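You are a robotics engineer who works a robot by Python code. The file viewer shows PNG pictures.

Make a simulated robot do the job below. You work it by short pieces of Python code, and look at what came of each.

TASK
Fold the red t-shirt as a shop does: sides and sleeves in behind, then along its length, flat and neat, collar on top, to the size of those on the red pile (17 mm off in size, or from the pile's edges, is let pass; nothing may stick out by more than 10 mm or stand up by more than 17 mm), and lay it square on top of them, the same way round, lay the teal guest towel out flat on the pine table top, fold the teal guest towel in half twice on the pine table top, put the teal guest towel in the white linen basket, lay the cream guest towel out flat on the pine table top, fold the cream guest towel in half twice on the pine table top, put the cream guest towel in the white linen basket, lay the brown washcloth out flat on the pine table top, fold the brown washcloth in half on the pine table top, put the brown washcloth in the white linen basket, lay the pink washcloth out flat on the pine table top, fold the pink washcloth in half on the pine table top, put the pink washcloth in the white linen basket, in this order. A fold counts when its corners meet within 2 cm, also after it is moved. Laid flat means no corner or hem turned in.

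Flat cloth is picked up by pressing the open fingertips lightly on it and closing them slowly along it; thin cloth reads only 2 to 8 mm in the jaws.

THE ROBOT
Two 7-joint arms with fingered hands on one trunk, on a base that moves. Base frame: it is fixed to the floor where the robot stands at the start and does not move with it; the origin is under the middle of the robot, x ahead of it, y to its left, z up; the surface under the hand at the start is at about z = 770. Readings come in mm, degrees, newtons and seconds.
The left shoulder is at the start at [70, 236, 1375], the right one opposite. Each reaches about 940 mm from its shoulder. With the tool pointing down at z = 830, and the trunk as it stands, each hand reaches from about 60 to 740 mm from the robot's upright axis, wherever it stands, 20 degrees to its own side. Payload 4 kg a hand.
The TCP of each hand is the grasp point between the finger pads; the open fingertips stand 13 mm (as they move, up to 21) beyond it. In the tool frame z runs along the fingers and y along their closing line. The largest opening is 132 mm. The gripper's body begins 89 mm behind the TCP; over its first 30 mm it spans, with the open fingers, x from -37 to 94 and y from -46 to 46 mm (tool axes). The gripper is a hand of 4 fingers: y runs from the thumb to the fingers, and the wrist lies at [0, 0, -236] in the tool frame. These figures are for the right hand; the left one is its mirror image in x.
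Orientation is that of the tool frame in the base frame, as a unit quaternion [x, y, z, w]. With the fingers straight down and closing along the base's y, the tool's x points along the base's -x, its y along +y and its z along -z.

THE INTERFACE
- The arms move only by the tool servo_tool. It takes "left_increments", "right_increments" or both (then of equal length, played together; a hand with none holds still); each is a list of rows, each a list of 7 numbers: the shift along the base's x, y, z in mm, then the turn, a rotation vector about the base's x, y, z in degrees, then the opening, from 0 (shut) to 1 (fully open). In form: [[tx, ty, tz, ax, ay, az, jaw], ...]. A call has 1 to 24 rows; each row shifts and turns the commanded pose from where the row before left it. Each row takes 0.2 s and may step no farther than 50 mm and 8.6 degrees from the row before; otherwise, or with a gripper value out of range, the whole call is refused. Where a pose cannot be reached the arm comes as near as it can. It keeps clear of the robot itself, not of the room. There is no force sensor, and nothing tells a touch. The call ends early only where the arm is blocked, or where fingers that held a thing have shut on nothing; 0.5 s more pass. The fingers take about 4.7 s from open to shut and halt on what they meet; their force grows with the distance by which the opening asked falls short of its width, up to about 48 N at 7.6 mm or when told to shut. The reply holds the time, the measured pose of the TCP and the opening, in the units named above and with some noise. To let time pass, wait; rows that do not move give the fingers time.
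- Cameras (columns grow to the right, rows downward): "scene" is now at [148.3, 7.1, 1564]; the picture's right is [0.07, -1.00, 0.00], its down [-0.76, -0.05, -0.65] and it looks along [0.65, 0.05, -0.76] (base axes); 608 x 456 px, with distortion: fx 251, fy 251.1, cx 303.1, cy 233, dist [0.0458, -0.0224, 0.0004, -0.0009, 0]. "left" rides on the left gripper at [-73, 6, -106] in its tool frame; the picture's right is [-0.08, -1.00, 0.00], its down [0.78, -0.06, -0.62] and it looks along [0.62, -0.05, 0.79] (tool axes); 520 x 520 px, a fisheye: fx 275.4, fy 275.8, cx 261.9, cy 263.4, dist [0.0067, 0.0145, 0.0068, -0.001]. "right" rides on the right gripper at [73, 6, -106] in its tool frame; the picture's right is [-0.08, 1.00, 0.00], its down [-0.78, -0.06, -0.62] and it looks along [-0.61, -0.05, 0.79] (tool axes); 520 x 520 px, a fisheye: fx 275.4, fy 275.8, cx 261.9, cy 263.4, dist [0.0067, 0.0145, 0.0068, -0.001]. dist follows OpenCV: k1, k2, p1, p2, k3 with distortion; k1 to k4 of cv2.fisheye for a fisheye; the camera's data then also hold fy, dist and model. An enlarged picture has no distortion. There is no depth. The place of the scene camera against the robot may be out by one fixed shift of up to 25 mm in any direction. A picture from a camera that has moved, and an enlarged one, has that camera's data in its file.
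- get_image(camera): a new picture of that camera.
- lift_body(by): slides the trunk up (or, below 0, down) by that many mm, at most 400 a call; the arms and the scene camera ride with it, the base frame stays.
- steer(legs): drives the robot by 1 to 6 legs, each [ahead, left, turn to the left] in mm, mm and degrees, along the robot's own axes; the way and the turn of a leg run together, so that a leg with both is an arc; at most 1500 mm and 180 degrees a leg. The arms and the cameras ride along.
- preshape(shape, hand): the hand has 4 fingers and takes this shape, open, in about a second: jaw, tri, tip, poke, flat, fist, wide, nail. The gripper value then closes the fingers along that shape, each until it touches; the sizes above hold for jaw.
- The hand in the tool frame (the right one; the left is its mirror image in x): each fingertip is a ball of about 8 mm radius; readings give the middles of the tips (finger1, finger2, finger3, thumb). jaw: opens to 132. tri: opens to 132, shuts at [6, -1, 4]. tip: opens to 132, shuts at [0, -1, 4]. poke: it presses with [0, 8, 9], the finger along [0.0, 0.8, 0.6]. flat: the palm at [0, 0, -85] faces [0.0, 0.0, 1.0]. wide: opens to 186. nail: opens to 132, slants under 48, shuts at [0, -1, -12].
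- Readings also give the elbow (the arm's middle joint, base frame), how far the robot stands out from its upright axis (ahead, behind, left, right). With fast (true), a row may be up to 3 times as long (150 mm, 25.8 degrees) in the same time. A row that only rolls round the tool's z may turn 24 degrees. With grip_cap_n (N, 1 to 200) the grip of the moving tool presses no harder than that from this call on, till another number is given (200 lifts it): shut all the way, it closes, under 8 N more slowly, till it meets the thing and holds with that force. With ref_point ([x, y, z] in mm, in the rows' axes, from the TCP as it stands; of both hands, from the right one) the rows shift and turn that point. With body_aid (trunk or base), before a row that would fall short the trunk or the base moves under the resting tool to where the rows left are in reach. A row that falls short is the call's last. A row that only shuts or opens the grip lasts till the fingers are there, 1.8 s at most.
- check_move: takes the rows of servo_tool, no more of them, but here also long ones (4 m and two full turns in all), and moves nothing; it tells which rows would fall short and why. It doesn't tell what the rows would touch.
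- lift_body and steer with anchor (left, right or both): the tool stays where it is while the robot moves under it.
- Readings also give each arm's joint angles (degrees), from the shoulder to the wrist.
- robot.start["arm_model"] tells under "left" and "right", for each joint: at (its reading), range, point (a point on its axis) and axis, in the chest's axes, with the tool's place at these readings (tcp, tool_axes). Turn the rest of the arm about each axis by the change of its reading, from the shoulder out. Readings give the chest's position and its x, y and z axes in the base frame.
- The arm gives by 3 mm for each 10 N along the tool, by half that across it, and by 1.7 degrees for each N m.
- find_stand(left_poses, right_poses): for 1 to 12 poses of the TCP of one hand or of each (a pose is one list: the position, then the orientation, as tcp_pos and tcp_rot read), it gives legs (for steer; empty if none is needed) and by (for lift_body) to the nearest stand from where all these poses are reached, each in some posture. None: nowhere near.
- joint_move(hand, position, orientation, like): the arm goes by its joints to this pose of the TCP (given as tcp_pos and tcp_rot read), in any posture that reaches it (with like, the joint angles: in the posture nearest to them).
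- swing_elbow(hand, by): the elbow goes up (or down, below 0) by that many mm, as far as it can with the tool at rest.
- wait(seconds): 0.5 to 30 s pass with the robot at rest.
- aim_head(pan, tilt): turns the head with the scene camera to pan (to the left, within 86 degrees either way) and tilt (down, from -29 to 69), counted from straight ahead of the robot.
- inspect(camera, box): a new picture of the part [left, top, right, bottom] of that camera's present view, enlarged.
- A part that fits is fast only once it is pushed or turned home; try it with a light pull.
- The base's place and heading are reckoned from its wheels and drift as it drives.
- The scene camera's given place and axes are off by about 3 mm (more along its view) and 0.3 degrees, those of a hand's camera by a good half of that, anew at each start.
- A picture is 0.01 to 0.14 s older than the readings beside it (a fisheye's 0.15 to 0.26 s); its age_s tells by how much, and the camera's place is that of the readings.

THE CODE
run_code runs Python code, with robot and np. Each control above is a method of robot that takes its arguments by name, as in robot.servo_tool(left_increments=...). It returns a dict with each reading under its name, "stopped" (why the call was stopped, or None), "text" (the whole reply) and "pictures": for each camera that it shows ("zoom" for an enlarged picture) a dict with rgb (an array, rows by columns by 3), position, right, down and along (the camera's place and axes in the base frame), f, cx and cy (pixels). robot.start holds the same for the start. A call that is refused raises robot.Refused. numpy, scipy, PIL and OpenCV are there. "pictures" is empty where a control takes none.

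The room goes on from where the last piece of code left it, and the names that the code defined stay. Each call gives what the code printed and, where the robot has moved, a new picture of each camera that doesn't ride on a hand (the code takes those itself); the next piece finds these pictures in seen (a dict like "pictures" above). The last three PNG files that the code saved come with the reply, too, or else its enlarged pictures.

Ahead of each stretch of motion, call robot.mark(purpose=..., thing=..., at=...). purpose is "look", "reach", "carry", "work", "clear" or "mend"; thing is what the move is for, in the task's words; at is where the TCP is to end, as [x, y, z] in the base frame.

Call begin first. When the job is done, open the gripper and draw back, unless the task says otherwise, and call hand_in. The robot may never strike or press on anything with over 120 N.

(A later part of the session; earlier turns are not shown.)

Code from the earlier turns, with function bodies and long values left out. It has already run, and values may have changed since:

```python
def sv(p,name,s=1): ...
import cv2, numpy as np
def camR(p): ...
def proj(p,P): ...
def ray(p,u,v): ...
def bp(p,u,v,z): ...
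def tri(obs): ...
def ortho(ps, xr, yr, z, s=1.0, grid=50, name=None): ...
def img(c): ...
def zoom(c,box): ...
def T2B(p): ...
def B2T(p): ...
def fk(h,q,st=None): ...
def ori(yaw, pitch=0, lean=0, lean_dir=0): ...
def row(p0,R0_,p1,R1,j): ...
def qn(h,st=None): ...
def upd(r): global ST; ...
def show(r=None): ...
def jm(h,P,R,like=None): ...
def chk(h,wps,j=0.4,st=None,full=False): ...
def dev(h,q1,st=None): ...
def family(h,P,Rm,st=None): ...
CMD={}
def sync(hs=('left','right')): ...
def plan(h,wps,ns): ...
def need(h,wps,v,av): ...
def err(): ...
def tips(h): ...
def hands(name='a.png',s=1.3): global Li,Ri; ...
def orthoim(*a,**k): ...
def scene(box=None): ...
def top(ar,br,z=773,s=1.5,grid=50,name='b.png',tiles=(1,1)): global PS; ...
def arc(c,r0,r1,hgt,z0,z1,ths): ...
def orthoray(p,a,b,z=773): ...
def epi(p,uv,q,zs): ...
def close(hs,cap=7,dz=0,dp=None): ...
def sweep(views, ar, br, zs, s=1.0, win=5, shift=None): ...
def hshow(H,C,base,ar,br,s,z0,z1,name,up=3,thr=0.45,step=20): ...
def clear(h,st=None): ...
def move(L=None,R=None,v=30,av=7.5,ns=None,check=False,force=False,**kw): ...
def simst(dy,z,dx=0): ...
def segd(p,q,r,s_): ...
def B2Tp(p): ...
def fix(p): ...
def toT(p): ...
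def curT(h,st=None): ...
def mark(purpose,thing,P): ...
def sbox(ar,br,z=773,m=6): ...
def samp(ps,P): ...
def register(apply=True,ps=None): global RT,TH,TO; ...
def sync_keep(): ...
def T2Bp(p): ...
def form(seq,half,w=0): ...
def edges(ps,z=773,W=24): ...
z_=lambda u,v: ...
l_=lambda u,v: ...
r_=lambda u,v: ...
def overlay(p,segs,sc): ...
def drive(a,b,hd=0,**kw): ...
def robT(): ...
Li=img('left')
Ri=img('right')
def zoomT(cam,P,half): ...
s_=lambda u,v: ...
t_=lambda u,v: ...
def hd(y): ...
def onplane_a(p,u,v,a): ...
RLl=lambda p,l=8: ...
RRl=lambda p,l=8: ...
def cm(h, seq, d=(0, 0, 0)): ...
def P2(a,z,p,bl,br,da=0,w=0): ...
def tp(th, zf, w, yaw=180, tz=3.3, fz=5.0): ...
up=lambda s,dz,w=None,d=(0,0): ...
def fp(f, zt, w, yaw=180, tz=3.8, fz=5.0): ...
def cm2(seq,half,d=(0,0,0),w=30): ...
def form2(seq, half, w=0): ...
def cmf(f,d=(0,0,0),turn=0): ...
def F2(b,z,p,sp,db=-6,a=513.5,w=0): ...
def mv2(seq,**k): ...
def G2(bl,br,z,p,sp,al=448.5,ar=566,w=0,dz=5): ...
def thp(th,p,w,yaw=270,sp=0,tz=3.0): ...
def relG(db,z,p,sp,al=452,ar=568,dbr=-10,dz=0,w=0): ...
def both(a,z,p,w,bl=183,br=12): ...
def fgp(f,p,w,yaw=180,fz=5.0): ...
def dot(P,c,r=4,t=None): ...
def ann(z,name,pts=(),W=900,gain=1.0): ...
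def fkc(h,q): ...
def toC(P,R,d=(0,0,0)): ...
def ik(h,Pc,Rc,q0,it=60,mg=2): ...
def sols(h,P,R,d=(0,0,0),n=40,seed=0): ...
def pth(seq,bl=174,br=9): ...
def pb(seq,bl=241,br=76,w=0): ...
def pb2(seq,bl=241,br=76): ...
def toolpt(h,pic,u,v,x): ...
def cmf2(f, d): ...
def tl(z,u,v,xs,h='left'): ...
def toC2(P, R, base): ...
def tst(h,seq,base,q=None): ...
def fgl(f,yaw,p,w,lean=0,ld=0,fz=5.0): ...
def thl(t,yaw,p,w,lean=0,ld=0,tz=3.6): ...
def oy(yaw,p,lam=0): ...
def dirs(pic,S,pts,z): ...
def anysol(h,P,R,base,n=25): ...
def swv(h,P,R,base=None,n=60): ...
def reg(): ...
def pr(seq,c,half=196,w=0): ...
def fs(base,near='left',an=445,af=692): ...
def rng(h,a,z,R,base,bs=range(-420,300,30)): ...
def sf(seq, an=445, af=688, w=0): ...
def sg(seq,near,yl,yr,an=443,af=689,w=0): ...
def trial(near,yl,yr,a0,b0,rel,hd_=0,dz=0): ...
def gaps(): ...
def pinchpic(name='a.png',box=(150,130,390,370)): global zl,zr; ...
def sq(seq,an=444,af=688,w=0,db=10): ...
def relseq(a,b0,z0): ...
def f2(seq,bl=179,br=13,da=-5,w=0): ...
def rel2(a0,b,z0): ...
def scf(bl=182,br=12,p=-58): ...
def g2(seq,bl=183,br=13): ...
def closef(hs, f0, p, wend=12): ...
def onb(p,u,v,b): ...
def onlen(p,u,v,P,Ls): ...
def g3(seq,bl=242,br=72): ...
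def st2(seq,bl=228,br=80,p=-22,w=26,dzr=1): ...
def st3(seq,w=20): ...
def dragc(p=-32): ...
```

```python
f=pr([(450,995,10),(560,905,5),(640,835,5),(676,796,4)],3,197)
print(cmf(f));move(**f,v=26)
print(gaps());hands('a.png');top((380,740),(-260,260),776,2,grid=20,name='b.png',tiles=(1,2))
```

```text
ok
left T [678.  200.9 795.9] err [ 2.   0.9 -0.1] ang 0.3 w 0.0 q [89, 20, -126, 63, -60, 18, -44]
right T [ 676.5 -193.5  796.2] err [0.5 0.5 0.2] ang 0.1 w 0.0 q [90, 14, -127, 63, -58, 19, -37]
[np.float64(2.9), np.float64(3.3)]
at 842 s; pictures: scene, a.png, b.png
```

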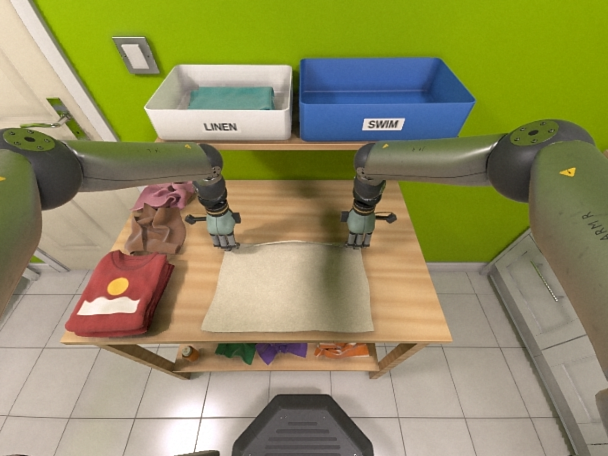

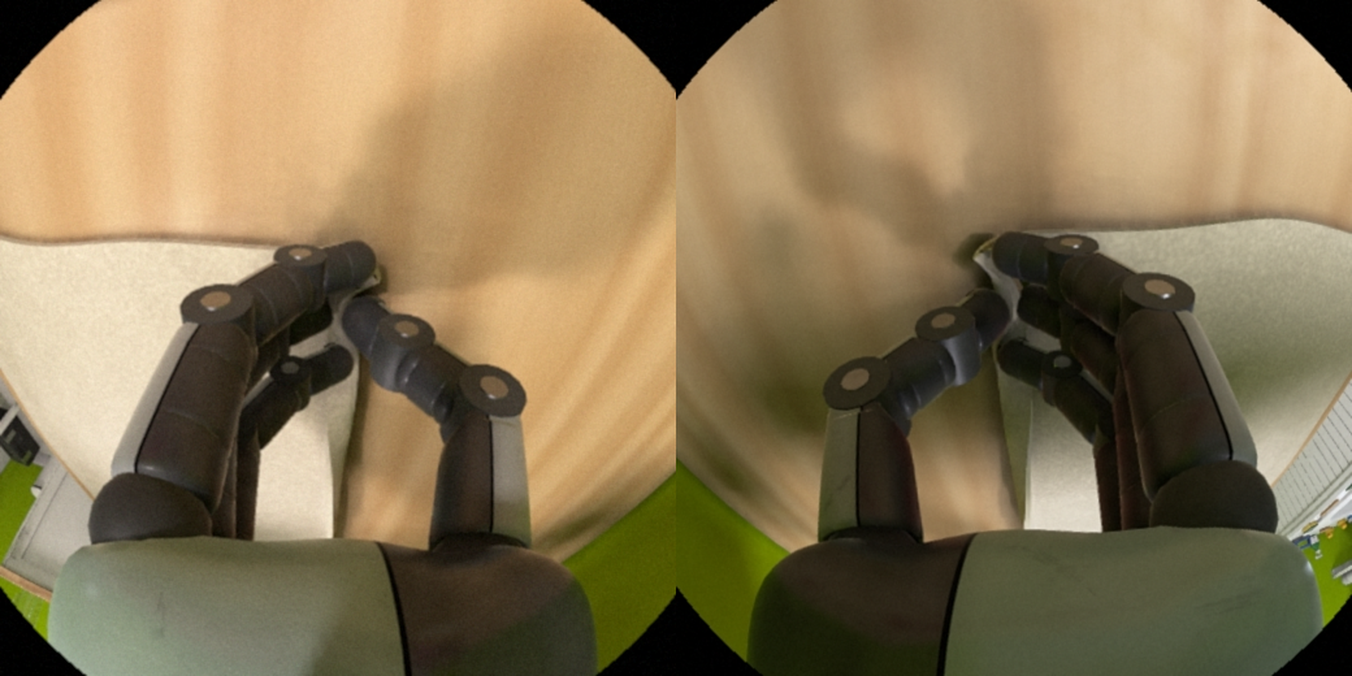

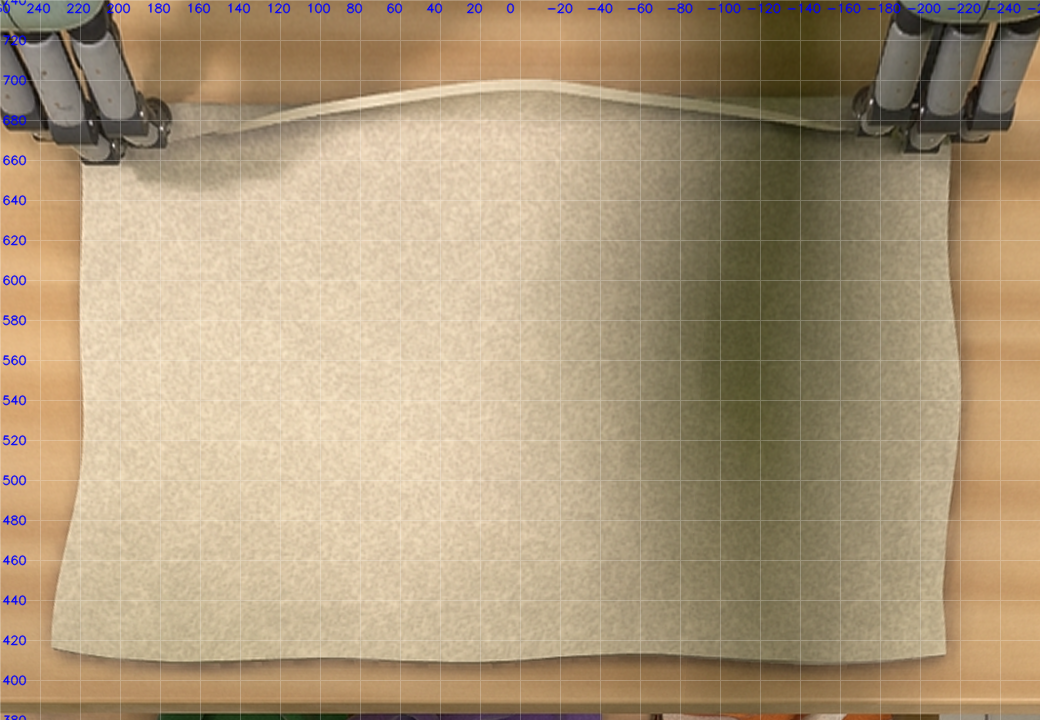

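```python
mark('clear','cream guest towel',[660,3,885])
seq=[(686,796,4,16),(694,797,3,26),(706,806,2,30),(700,835,0,34),(660,885,0,35)]
f=dict(L=[(np.array([a,200,z]),ori(180,p),w) for a,z,p,w in seq],R=[(np.array([a,-194,z]),ori(180,p),w) for a,z,p,w in seq])
print(cmf(f));move(**f,ns=[3,2,2,2,2])
upd(robot.wait(seconds=0.5))
reg();hands('a.png');top((380,740),(-260,260),776,2.5,grid=20,name='b.png',tiles=(1,2))
im1=orthoim(toT(Li),(600,760),(140,260),776,4,grid=10);im2=orthoim(toT(Ri),(600,760),(-260,-140),776,4,grid=10)
sv(np.hstack([im1,im2]),'c.png')
```

```text
ok
left T [660.4 200.9 884.7] err [ 0.4  0.9 -0.3] ang 0.3 w 34.0 q [100, 30, -121, 82, -65, 12, -37]
right T [ 659.5 -194.   886. ] err [-0.5 -0.   1. ] ang 0.2 w 34.0 q [100, 23, -122, 82, -63, 13, -31]
edges {'R': 44, 'L': 13, 'F': 38} da,db,mrad,dw [-0.5 -0.6 -2.1  0.1] mad 0.28
at 846 s; pictures: scene, a.png, b.png, c.png
```

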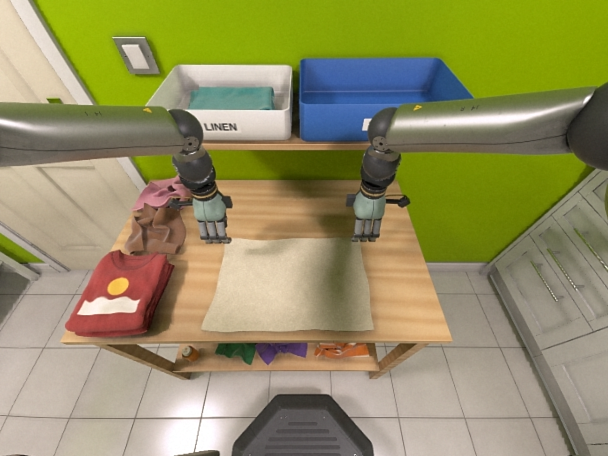

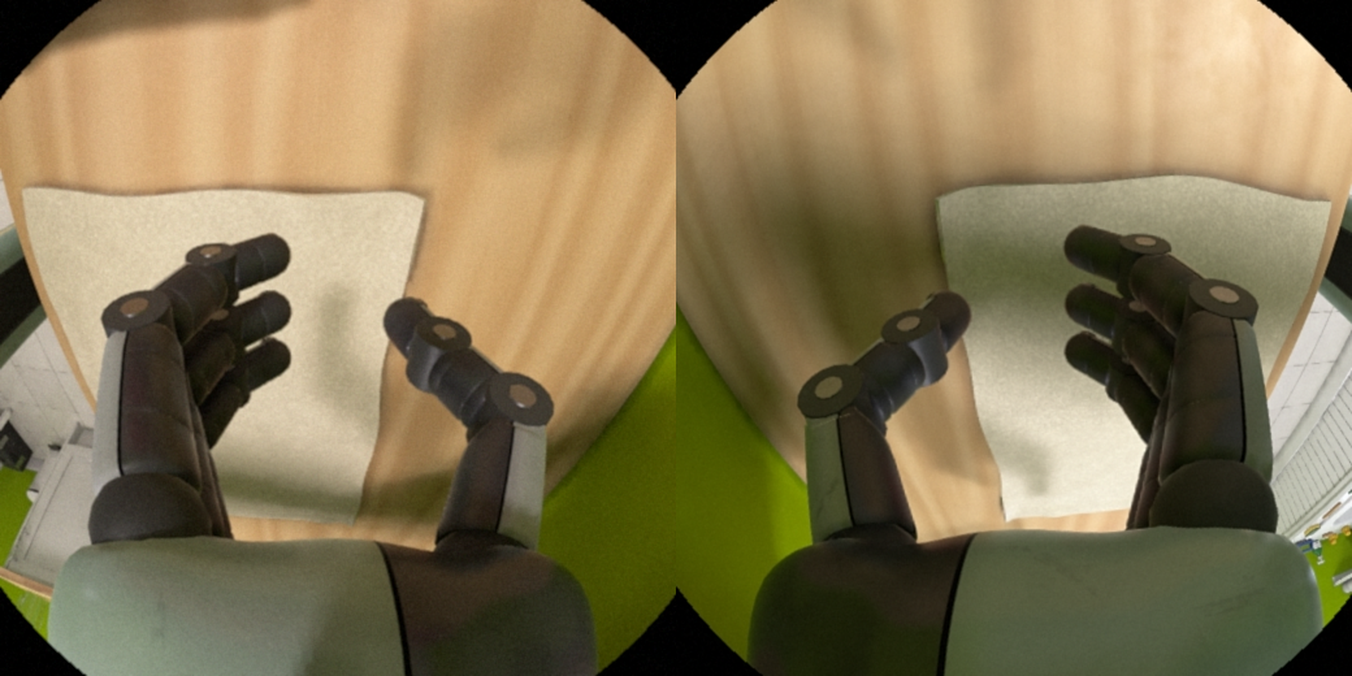

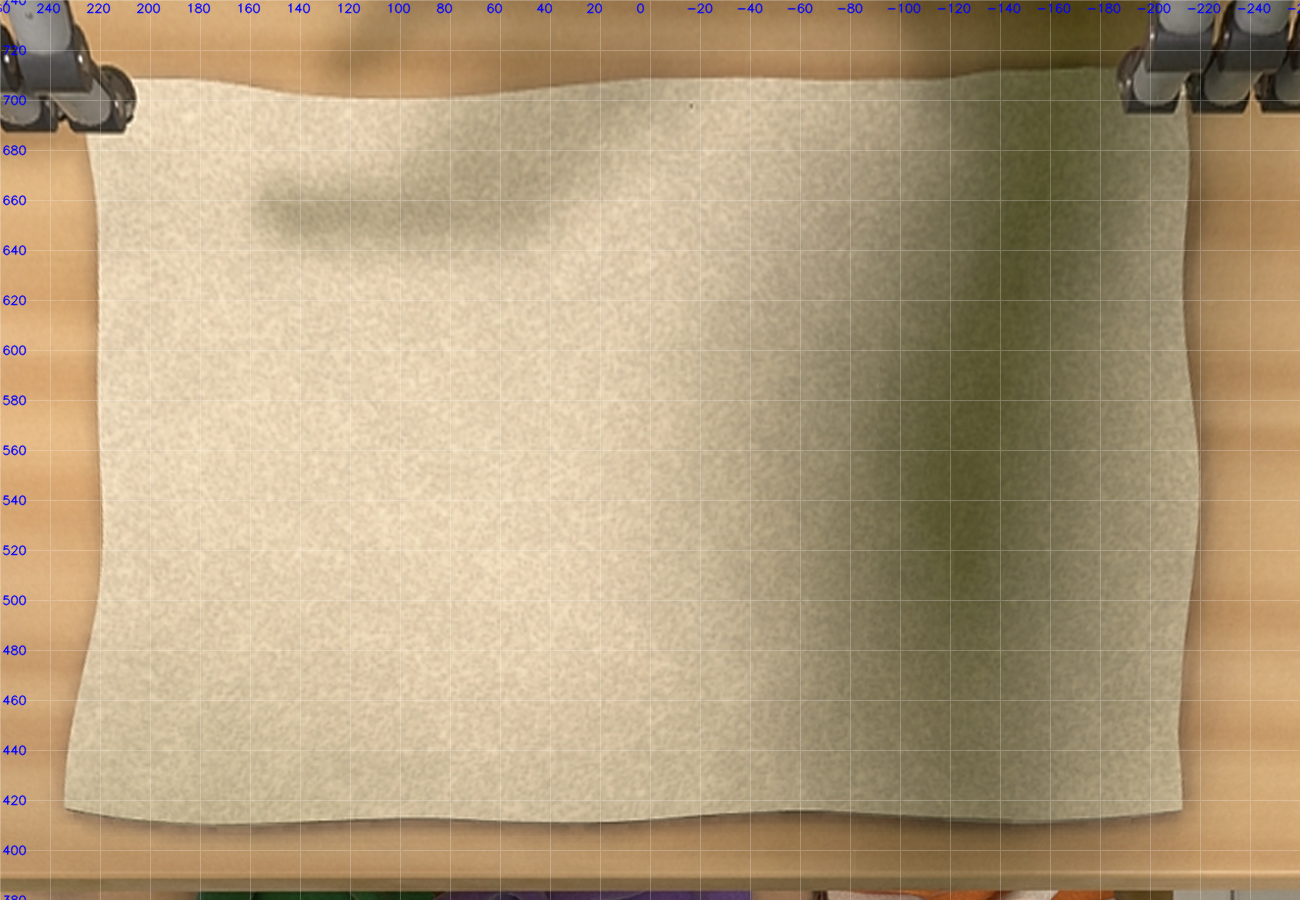

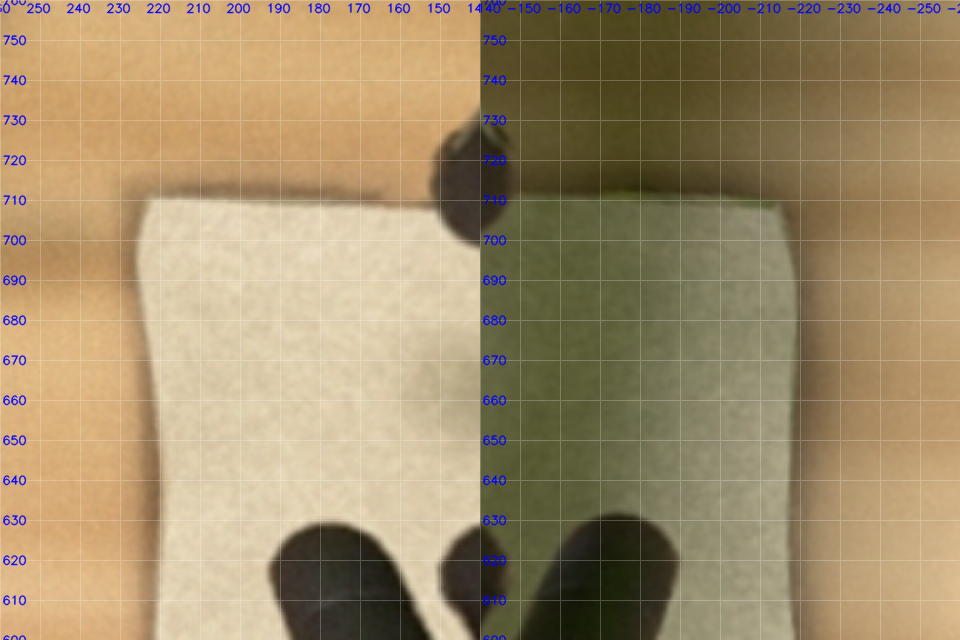

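```python
Lp=fp([440,-226,780],782.5,35,270);Rp=fp([685,-232,778],779.5,35,270)
mark('reach','cream guest towel',Lp[0])
f=dict(L=[(np.array([520,90,880]),ori(215,0),35),(np.array([450,-110,855]),ori(255,0),35),up(Lp,28)],R=[(np.array([668,-198,872]),ori(215,0),35),(np.array([680,-203,845]),ori(255,0),35),up(Rp,28)])
print(cmf(dict(L=f['L']+[Lp],R=f['R']+[Rp])))
move(**f,v=42)
upd(robot.wait(seconds=0.5))
hands('a.png');show()
im1=orthoim(toT(Li),(390,510),(-260,-140),776,4,grid=10);im2=orthoim(toT(Ri),(620,740),(-260,-140),776,4,grid=10)
sv(np.hstack([im1,im2]),'c.png')
```

```text
ok
left T [ 440.3 -202.   812.9] err [ 0.3 -1.4 -0.7] ang 0.2 w 34.0 q [82, -21, -110, 74, -73, -2, 97]
right T [ 685.4 -206.6  810.5] err [ 0.4 -0.1 -0.6] ang 0.4 w 34.0 q [92, 18, -126, 68, -57, 14, -127]
t 849.4 stopped None base [62.6, -27.2, -1.9] chest [67.4, -29.9, 1270.2]
left T [ 440.2 -202.7  812.7] y [-0.0, -1.0, -0.03] z [-0.0, 0.03, -1.0] w 34.0 q [82.4, -21.2, -109.8, 74.5, -73.1, -2.3, 96.7] elb [ 441.5   55.6 1219. ]
right T [ 685.3 -207.5  810.5] y [0.0, -1.0, -0.01] z [-0.01, 0.01, -1.0] w 34.0 q [92.0, 18.5, -125.6, 68.1, -57.3, 14.4, -126.9] elb [ 471.  -348.7 1264.1]
at 849 s; pictures: scene, a.png, c.png
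```

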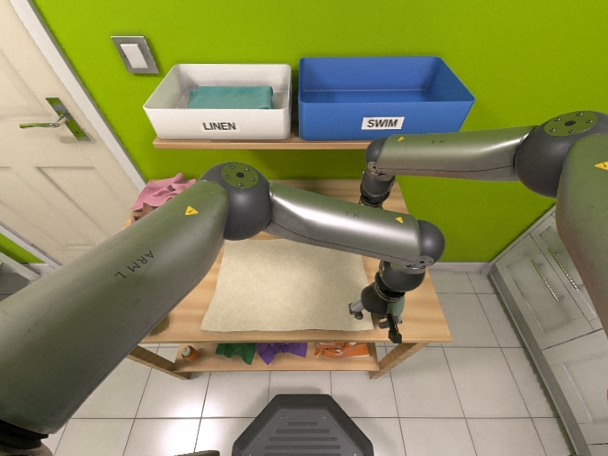

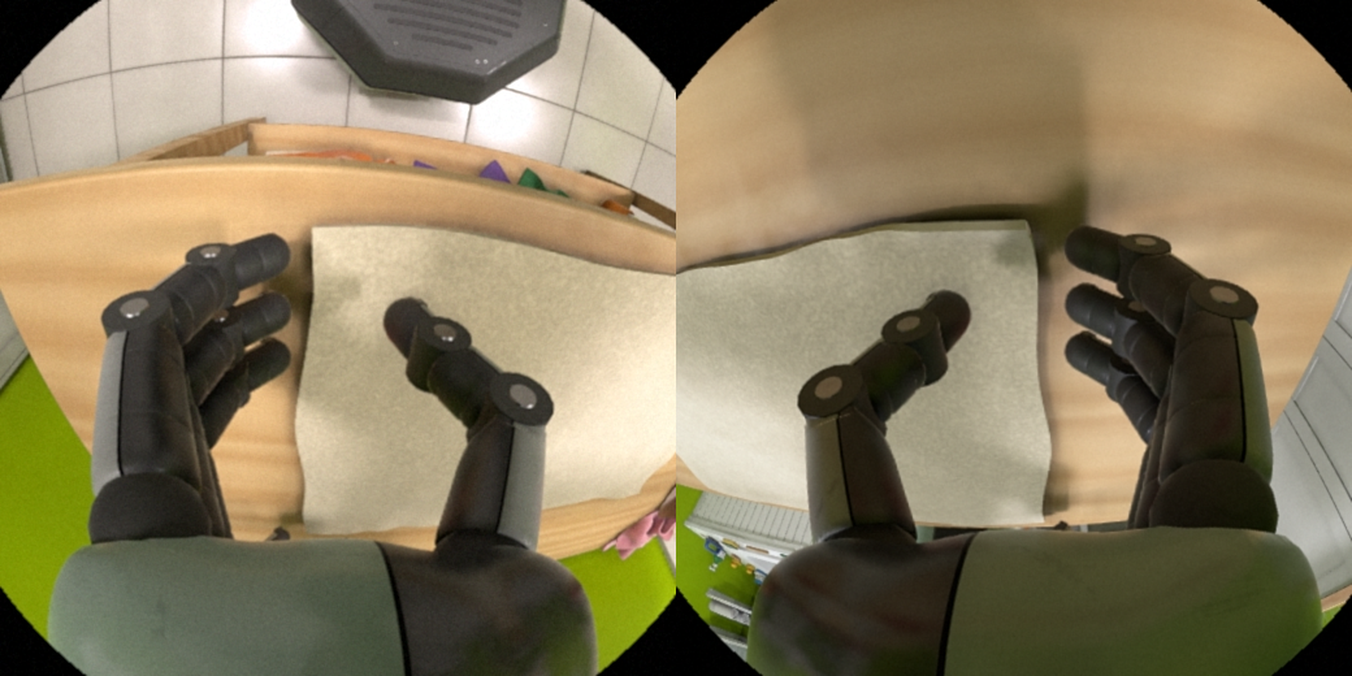

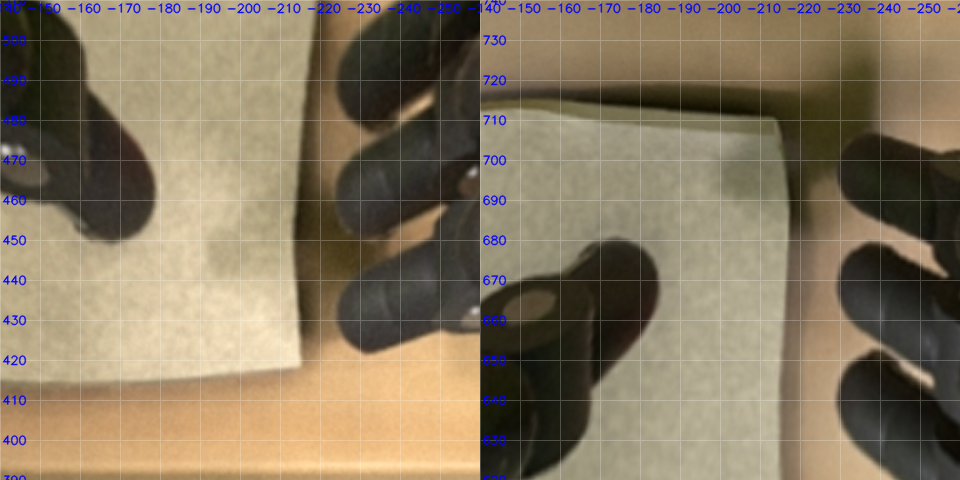

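```python
Lp=fp([442,-227,780],782.5,35,270);Rp=fp([686,-230,778],779.5,35,270)
move(L=[up(Lp,8),Lp],R=[up(Rp,8),Rp],ns=[2,2])
print(tips('left').round(1),tips('right').round(1))
close(['left','right'],dp=dict(left=(0,11,0),right=(0,11,0)))
print(gaps());pinchpic('a.png')
```

```text
left T [ 442.7 -203.5  787.7] err [ 0.7 -1.9  2.1] ang 0.2 w 34.8 q [80, -22, -112, 70, -71, -3, 94]
right T [ 686.1 -204.9  784.7] err [ 0.1 -0.3  1.6] ang 0.3 w 34.4 q [89, 17, -126, 64, -55, 14, -128]
[[ 420.1 -229.9  782.5]
 [ 443.1 -228.4  781.5]
 [ 465.5 -228.3  782.6]
 [ 442.8 -176.2  784.3]] [[ 709.4 -229.6  778.9]
 [ 686.2 -230.   779.7]
 [ 662.8 -230.5  779.9]
 [ 686.1 -177.7  780.6]]
left T [ 442.6 -192.8  786.2] err [ 0.6 -2.2  0.6] ang 0.1 w 20.7 q [80, -20, -112, 73, -71, -4, 95]
right T [ 686.2 -193.5  784.8] err [0.2 0.1 1.7] ang 0.4 w 0.0 q [89, 16, -126, 64, -56, 14, -127]
left w 12.6 [[-23.0, 10.7, 3.5], [-0.3, 12.6, 3.9], [22.8, 10.9, 3.8], [-0.1, -10.7, 1.3]]
right w 0.0 [[23.1, -0.4, 4.9], [-0.3, 6.6, 6.9], [-23.5, -1.5, 5.0], [0.5, -12.9, 4.1]]
[np.float64(7.3), np.float64(3.5)]
at 854 s; pictures: scene, a.png
```

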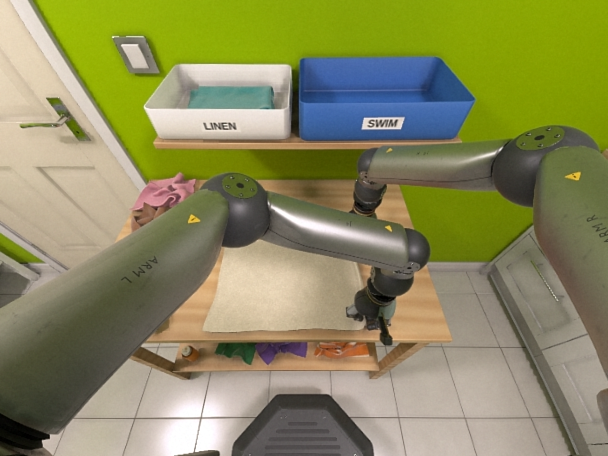

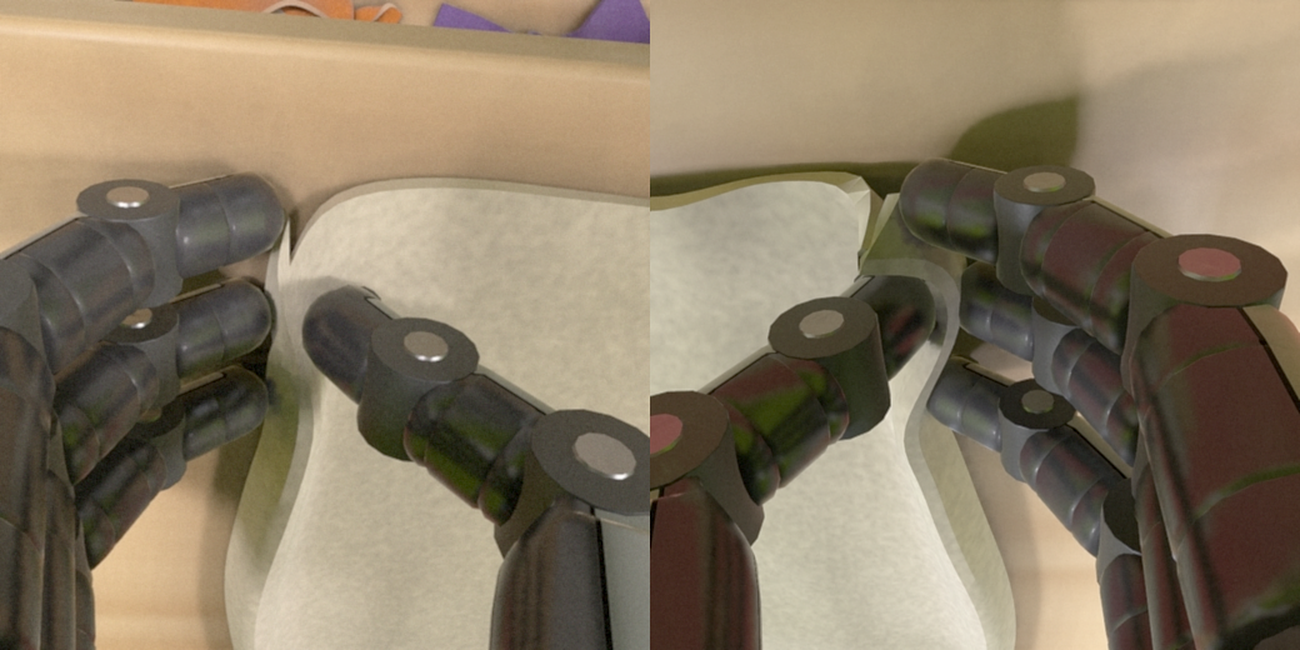

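```python
mark('work','cream guest towel',[436,208,795])
move(**sq([(-191,792,0)],442,686,db=-3),ns=[2]);upd(robot.wait(seconds=0.6));print(gaps())
move(**sq([(-186,820,0),(-174,855,0),(-160,880,0)],442,686,db=-3),v=16);print(gaps())
pinchpic('a.png')
fin=sq([(150,880,0),(180,845,8),(200,812,12),(207,795,10),(262,800,0),(262,835,0)],436,680,db=-8)
for bb in(270,288,300): print(bb,cmf(fin,d=(3,bb-robT()[1],0))[:200])
```

```text
left T [ 441.  -191.8  791.5] err [-1.  -0.8 -0.5] ang 0.4 w 5.9 q [80, -18, -111, 76, -70, -5, 96]
right T [ 685.1 -193.6  791.7] err [-0.9  0.4 -0.3] ang 0.5 w 0.0 q [90, 16, -126, 65, -56, 14, -126]
[np.float64(2.7), np.float64(3.4)]
left T [ 441.6 -160.2  879.7] err [-0.4 -0.2 -0.3] ang 0.4 w 5.5 q [94, -13, -108, 92, -71, 3, 105]
right T [ 684.8 -162.2  879.6] err [-1.2  0.8 -0.4] ang 0.4 w 0.0 q [98, 16, -122, 72, -64, 16, -122]
[np.float64(2.7), np.float64(3.4)]
270 ok
288 ok
300 ok
at 858 s; pictures: scene, a.png
```

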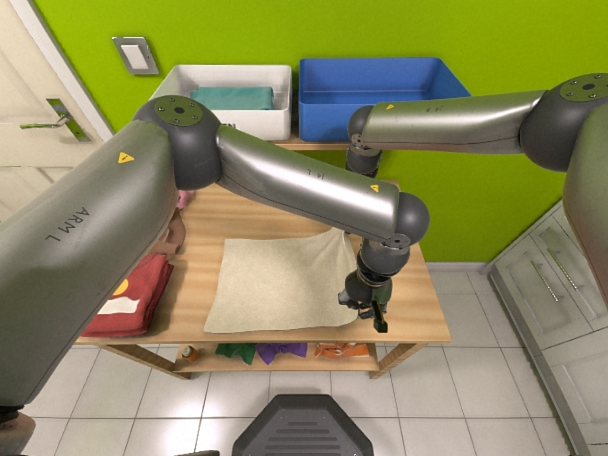

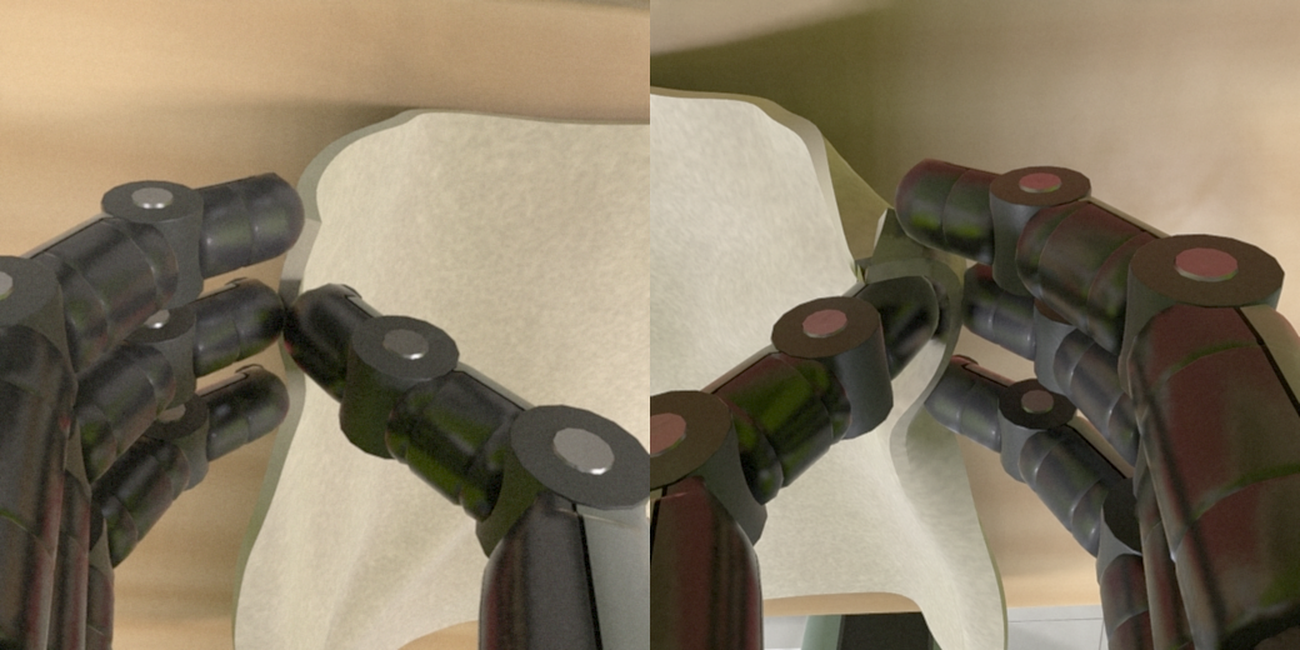

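```python
mark('mend','cream guest towel',[446,-196,812])
move(L=[(np.array([444,-178,850]),ori(270,0),22),(np.array([446,-196,818]),ori(270,0),38)],R=[(np.array([686,-180,845]),ori(270,0),0),(np.array([686,-198,795]),ori(270,0),0)],ns=[4,4])
upd(robot.wait(seconds=0.5))
hands('a.png')
im1=orthoim(toT(Li),(390,530),(-260,-120),776,5,grid=10);sv(im1,'c.png')
top((380,740),(-260,260),776,2.5,grid=20,name='b.png',tiles=(1,2))
```

```text
left T [ 445.8 -196.5  816.6] err [-0.2 -0.5 -1.4] ang 0.5 w 37.7 q [87, -20, -114, 78, -67, 2, 100]
right T [ 685.3 -197.4  794.6] err [-0.7  0.6 -0.4] ang 0.5 w 0.0 q [90, 16, -126, 65, -57, 14, -127]
at 861 s; pictures: scene, a.png, c.png, b.png
```

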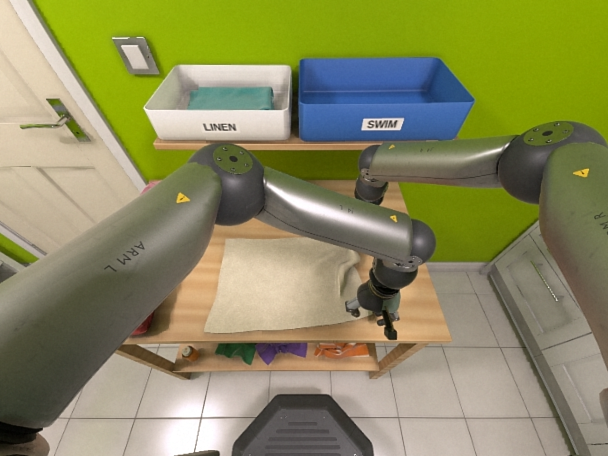

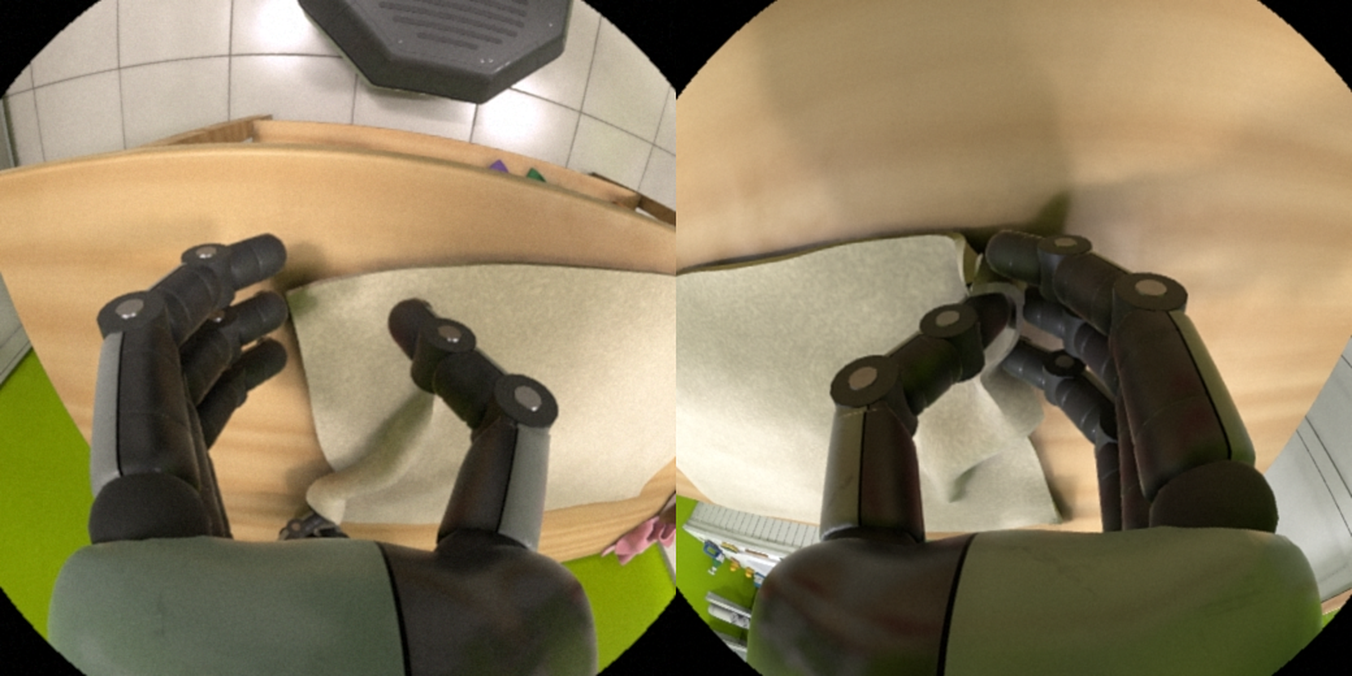

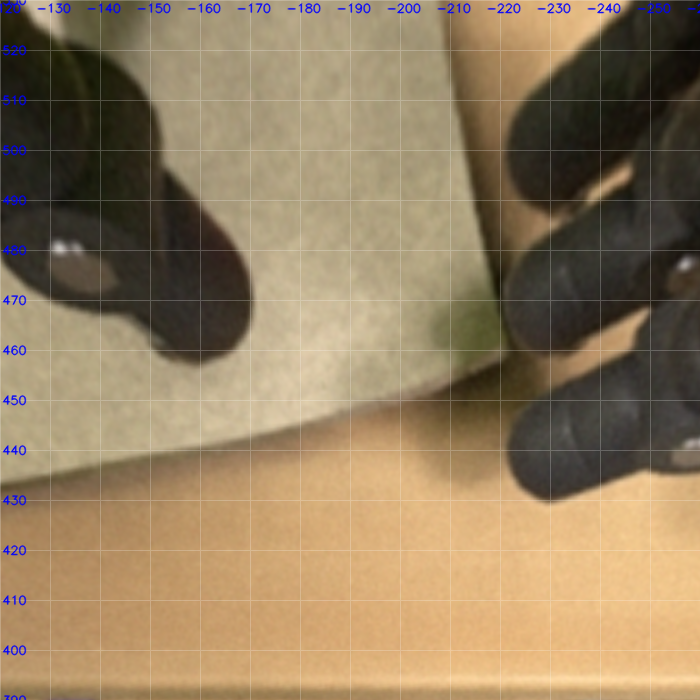

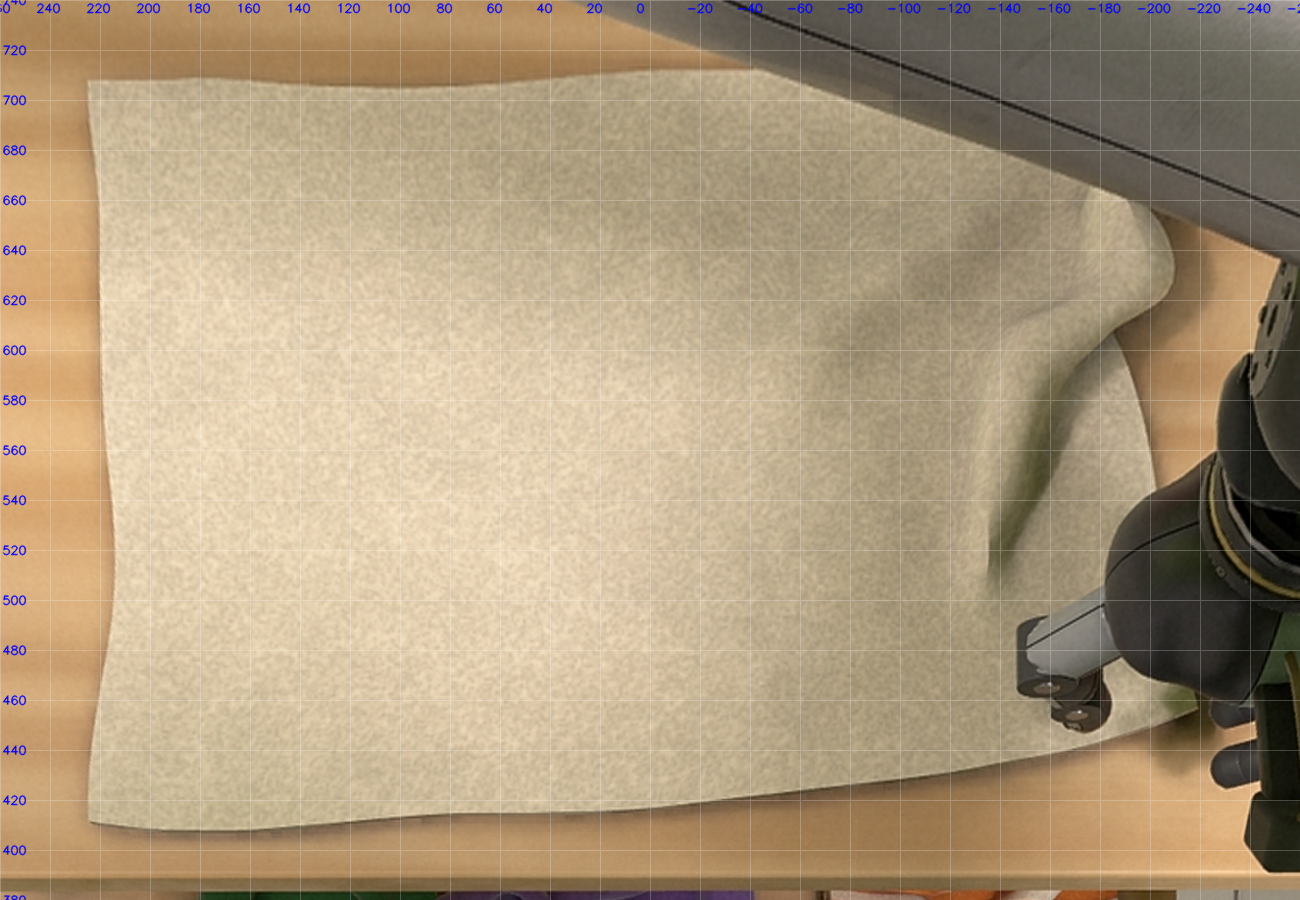

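```python
n_=np.array([np.cos(np.radians(280)),np.sin(np.radians(280)),0])
F=np.array([481,-216.5,780.5])+n_*11
Lp=fp(F,783,40,280)
move(L=[up(Lp,9),Lp],ns=[3,2]);print(tips('left').round(1))
close(['left'],dp=dict(left=-n_*13))
print(gaps());pinchpic('a.png')
```

```text
left T [ 477.3 -200.6  787.5] err [-0.7 -0.7  1.4] ang 0.2 w 40.3 q [82, -23, -117, 65, -67, 4, 101]
right T [ 685.  -197.   795.5] err [-1.   1.   0.5] ang 0.3 w 0.0 q [90, 16, -126, 65, -57, 14, -127]
[[ 459.3 -232.2  781.5]
 [ 481.7 -227.3  782.1]
 [ 504.3 -223.6  781.5]
 [ 472.2 -171.   785.5]]
left T [ 475.8 -187.8  786.2] err [ 0.  -0.7  0.1] ang 0.3 w 21.8 q [83, -21, -116, 69, -67, 2, 102]
right T [ 685.2 -197.   795.1] err [-0.8  1.   0.1] ang 0.5 w 0.0 q [90, 16, -126, 65, -57, 14, -127]
left w 10.0 [[-22.8, 8.8, 3.3], [-0.2, 11.5, 5.4], [22.6, 9.2, 3.6], [0.1, -10.8, 0.5]]
[np.float64(6.3), np.float64(3.4)]
at 867 s; pictures: scene, a.png
```

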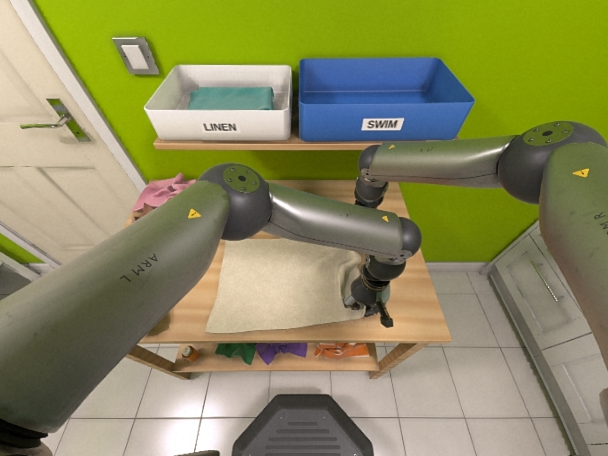

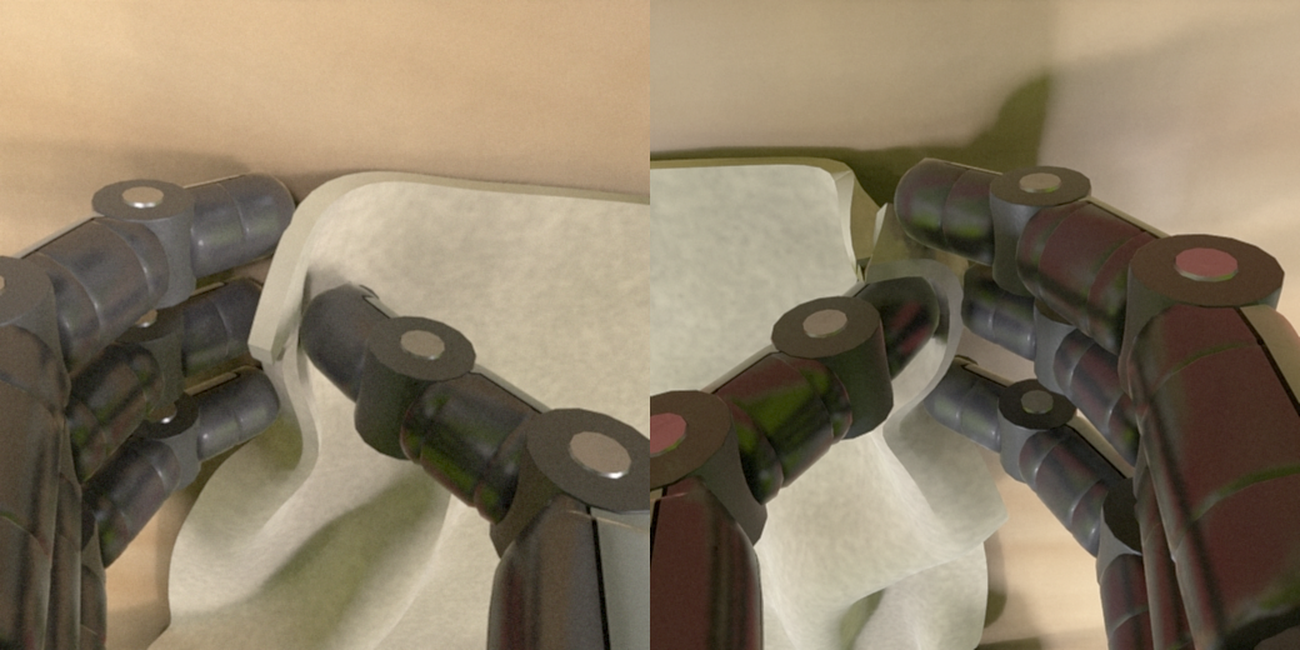

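```python
mark('work','cream guest towel',[436,208,795])
P=CMD['left'][0]
move(L=[(P+[0,0,5],None,0)],ns=[2]);upd(robot.wait(seconds=0.6));print(gaps())
move(L=[(np.array([462,-186,805]),ori(275,0),0),(np.array([446,-184,822]),ori(270,0),0)],R=[(np.array([686,-194,805]),ori(270,0),0),(np.array([686,-190,822]),ori(270,0),0)],ns=[3,3])
print(gaps());pinchpic('a.png');hands('b.png')
```

```text
left T [ 476.  -187.2  790.8] err [ 0.2 -0.1 -0.3] ang 0.2 w 9.2 q [83, -20, -116, 70, -67, 2, 102]
right T [ 685.2 -197.1  795.1] err [-0.8  0.9  0.1] ang 0.5 w 0.0 q [90, 16, -126, 66, -57, 14, -127]
[np.float64(6.4), np.float64(3.4)]
left T [ 446.1 -185.   821.7] err [ 0.1 -1.  -0.3] ang 0.4 w 4.4 q [88, -18, -113, 82, -67, 2, 100]
right T [ 685.8 -190.1  821.9] err [-0.2 -0.1 -0.1] ang 0.5 w 0.0 q [93, 17, -124, 68, -59, 14, -126]
[np.float64(5.5), np.float64(3.4)]
at 870 s; pictures: scene, a.png, b.png
```

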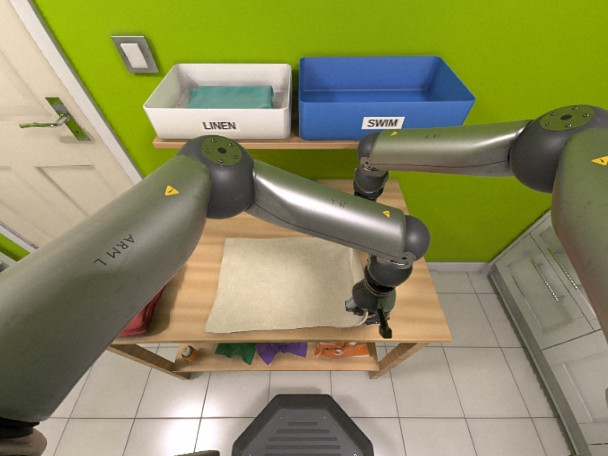

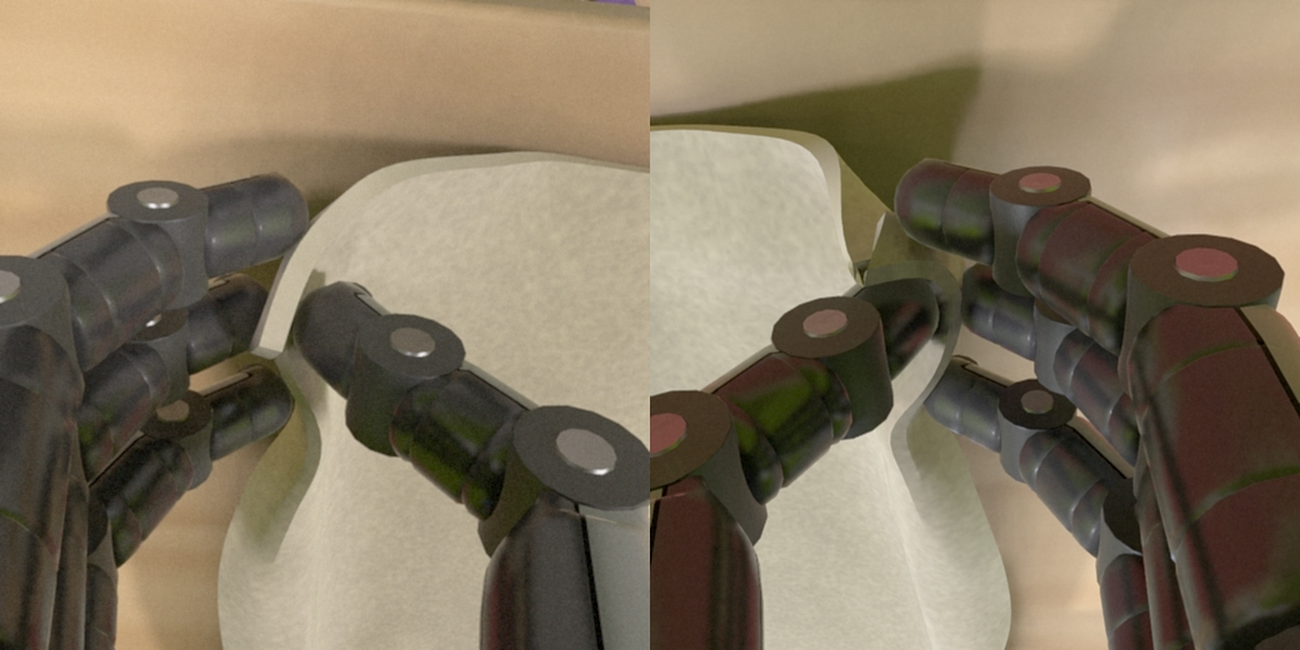

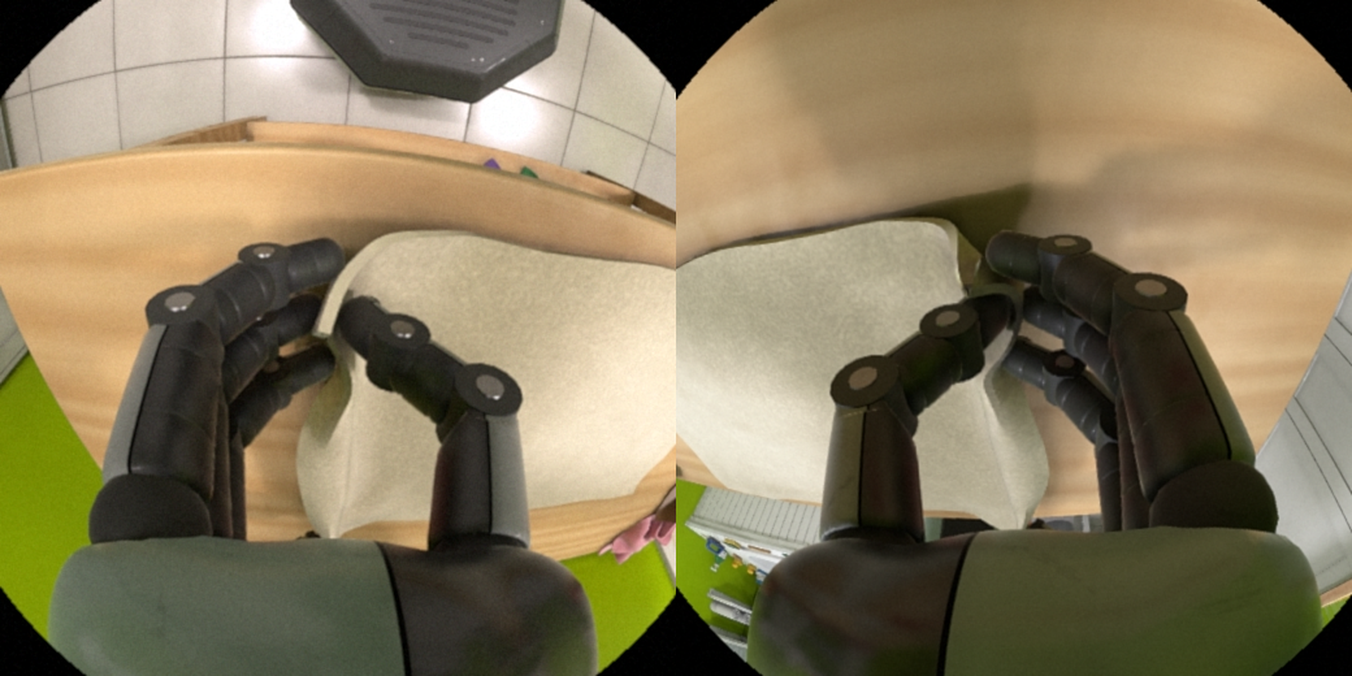

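```python
move(**sq([(-172,855,0),(-158,880,0)],447,686,db=-2),v=16);print(gaps())
drive(63,274,0)
reg();print(gaps());show();hands('a.png')
top((380,740),(-60,260),776,3,grid=20,name='b.png',tiles=(1,1))
im1=orthoim(toT(Li),(380,560),(-40,260),776,3,grid=10);im2=orthoim(toT(Ri),(580,760),(-40,260),776,3,grid=10)
sv(np.vstack([im2,im1]),'c.png')
```

```text
left T [ 447.1 -158.   879.9] err [ 0.1  0.  -0.1] ang 0.4 w 0.0 q [94, -12, -107, 92, -72, 3, 104]
right T [ 685.1 -159.3  880.3] err [-0.9  0.7  0.3] ang 0.5 w 0.0 q [98, 16, -121, 72, -64, 16, -122]
[np.float64(3.1), np.float64(3.4)]
leg [ -1.1 296.9   0.1] stopped None now [ 63.3 271.3   0.6]
edges {'R': 49, 'L': 15, 'F': 28} da,db,mrad,dw [5.2 6.  3.1 1.5] mad 0.21
[np.float64(3.1), np.float64(3.0)]
t 874.1 stopped None base [71.2, 266.8, -1.2] chest [76.1, 263.6, 1269.4]
left T [443.  134.2 879.3] y [0.01, -1.0, -0.01] z [-0.01, 0.01, -1.0] w 0.0 q [93.7, -12.1, -107.3, 91.5, -72.0, 3.3, 103.6] elb [ 466.   406.  1281.9]
right T [681.7 134.4 879.8] y [0.01, -1.0, -0.01] z [-0.01, 0.01, -1.0] w 0.0 q [98.2, 15.6, -121.3, 71.7, -64.3, 16.5, -122.3] elb [ 476.2  -31.  1301.9]
at 874 s; pictures: scene, a.png, b.png, c.png
```

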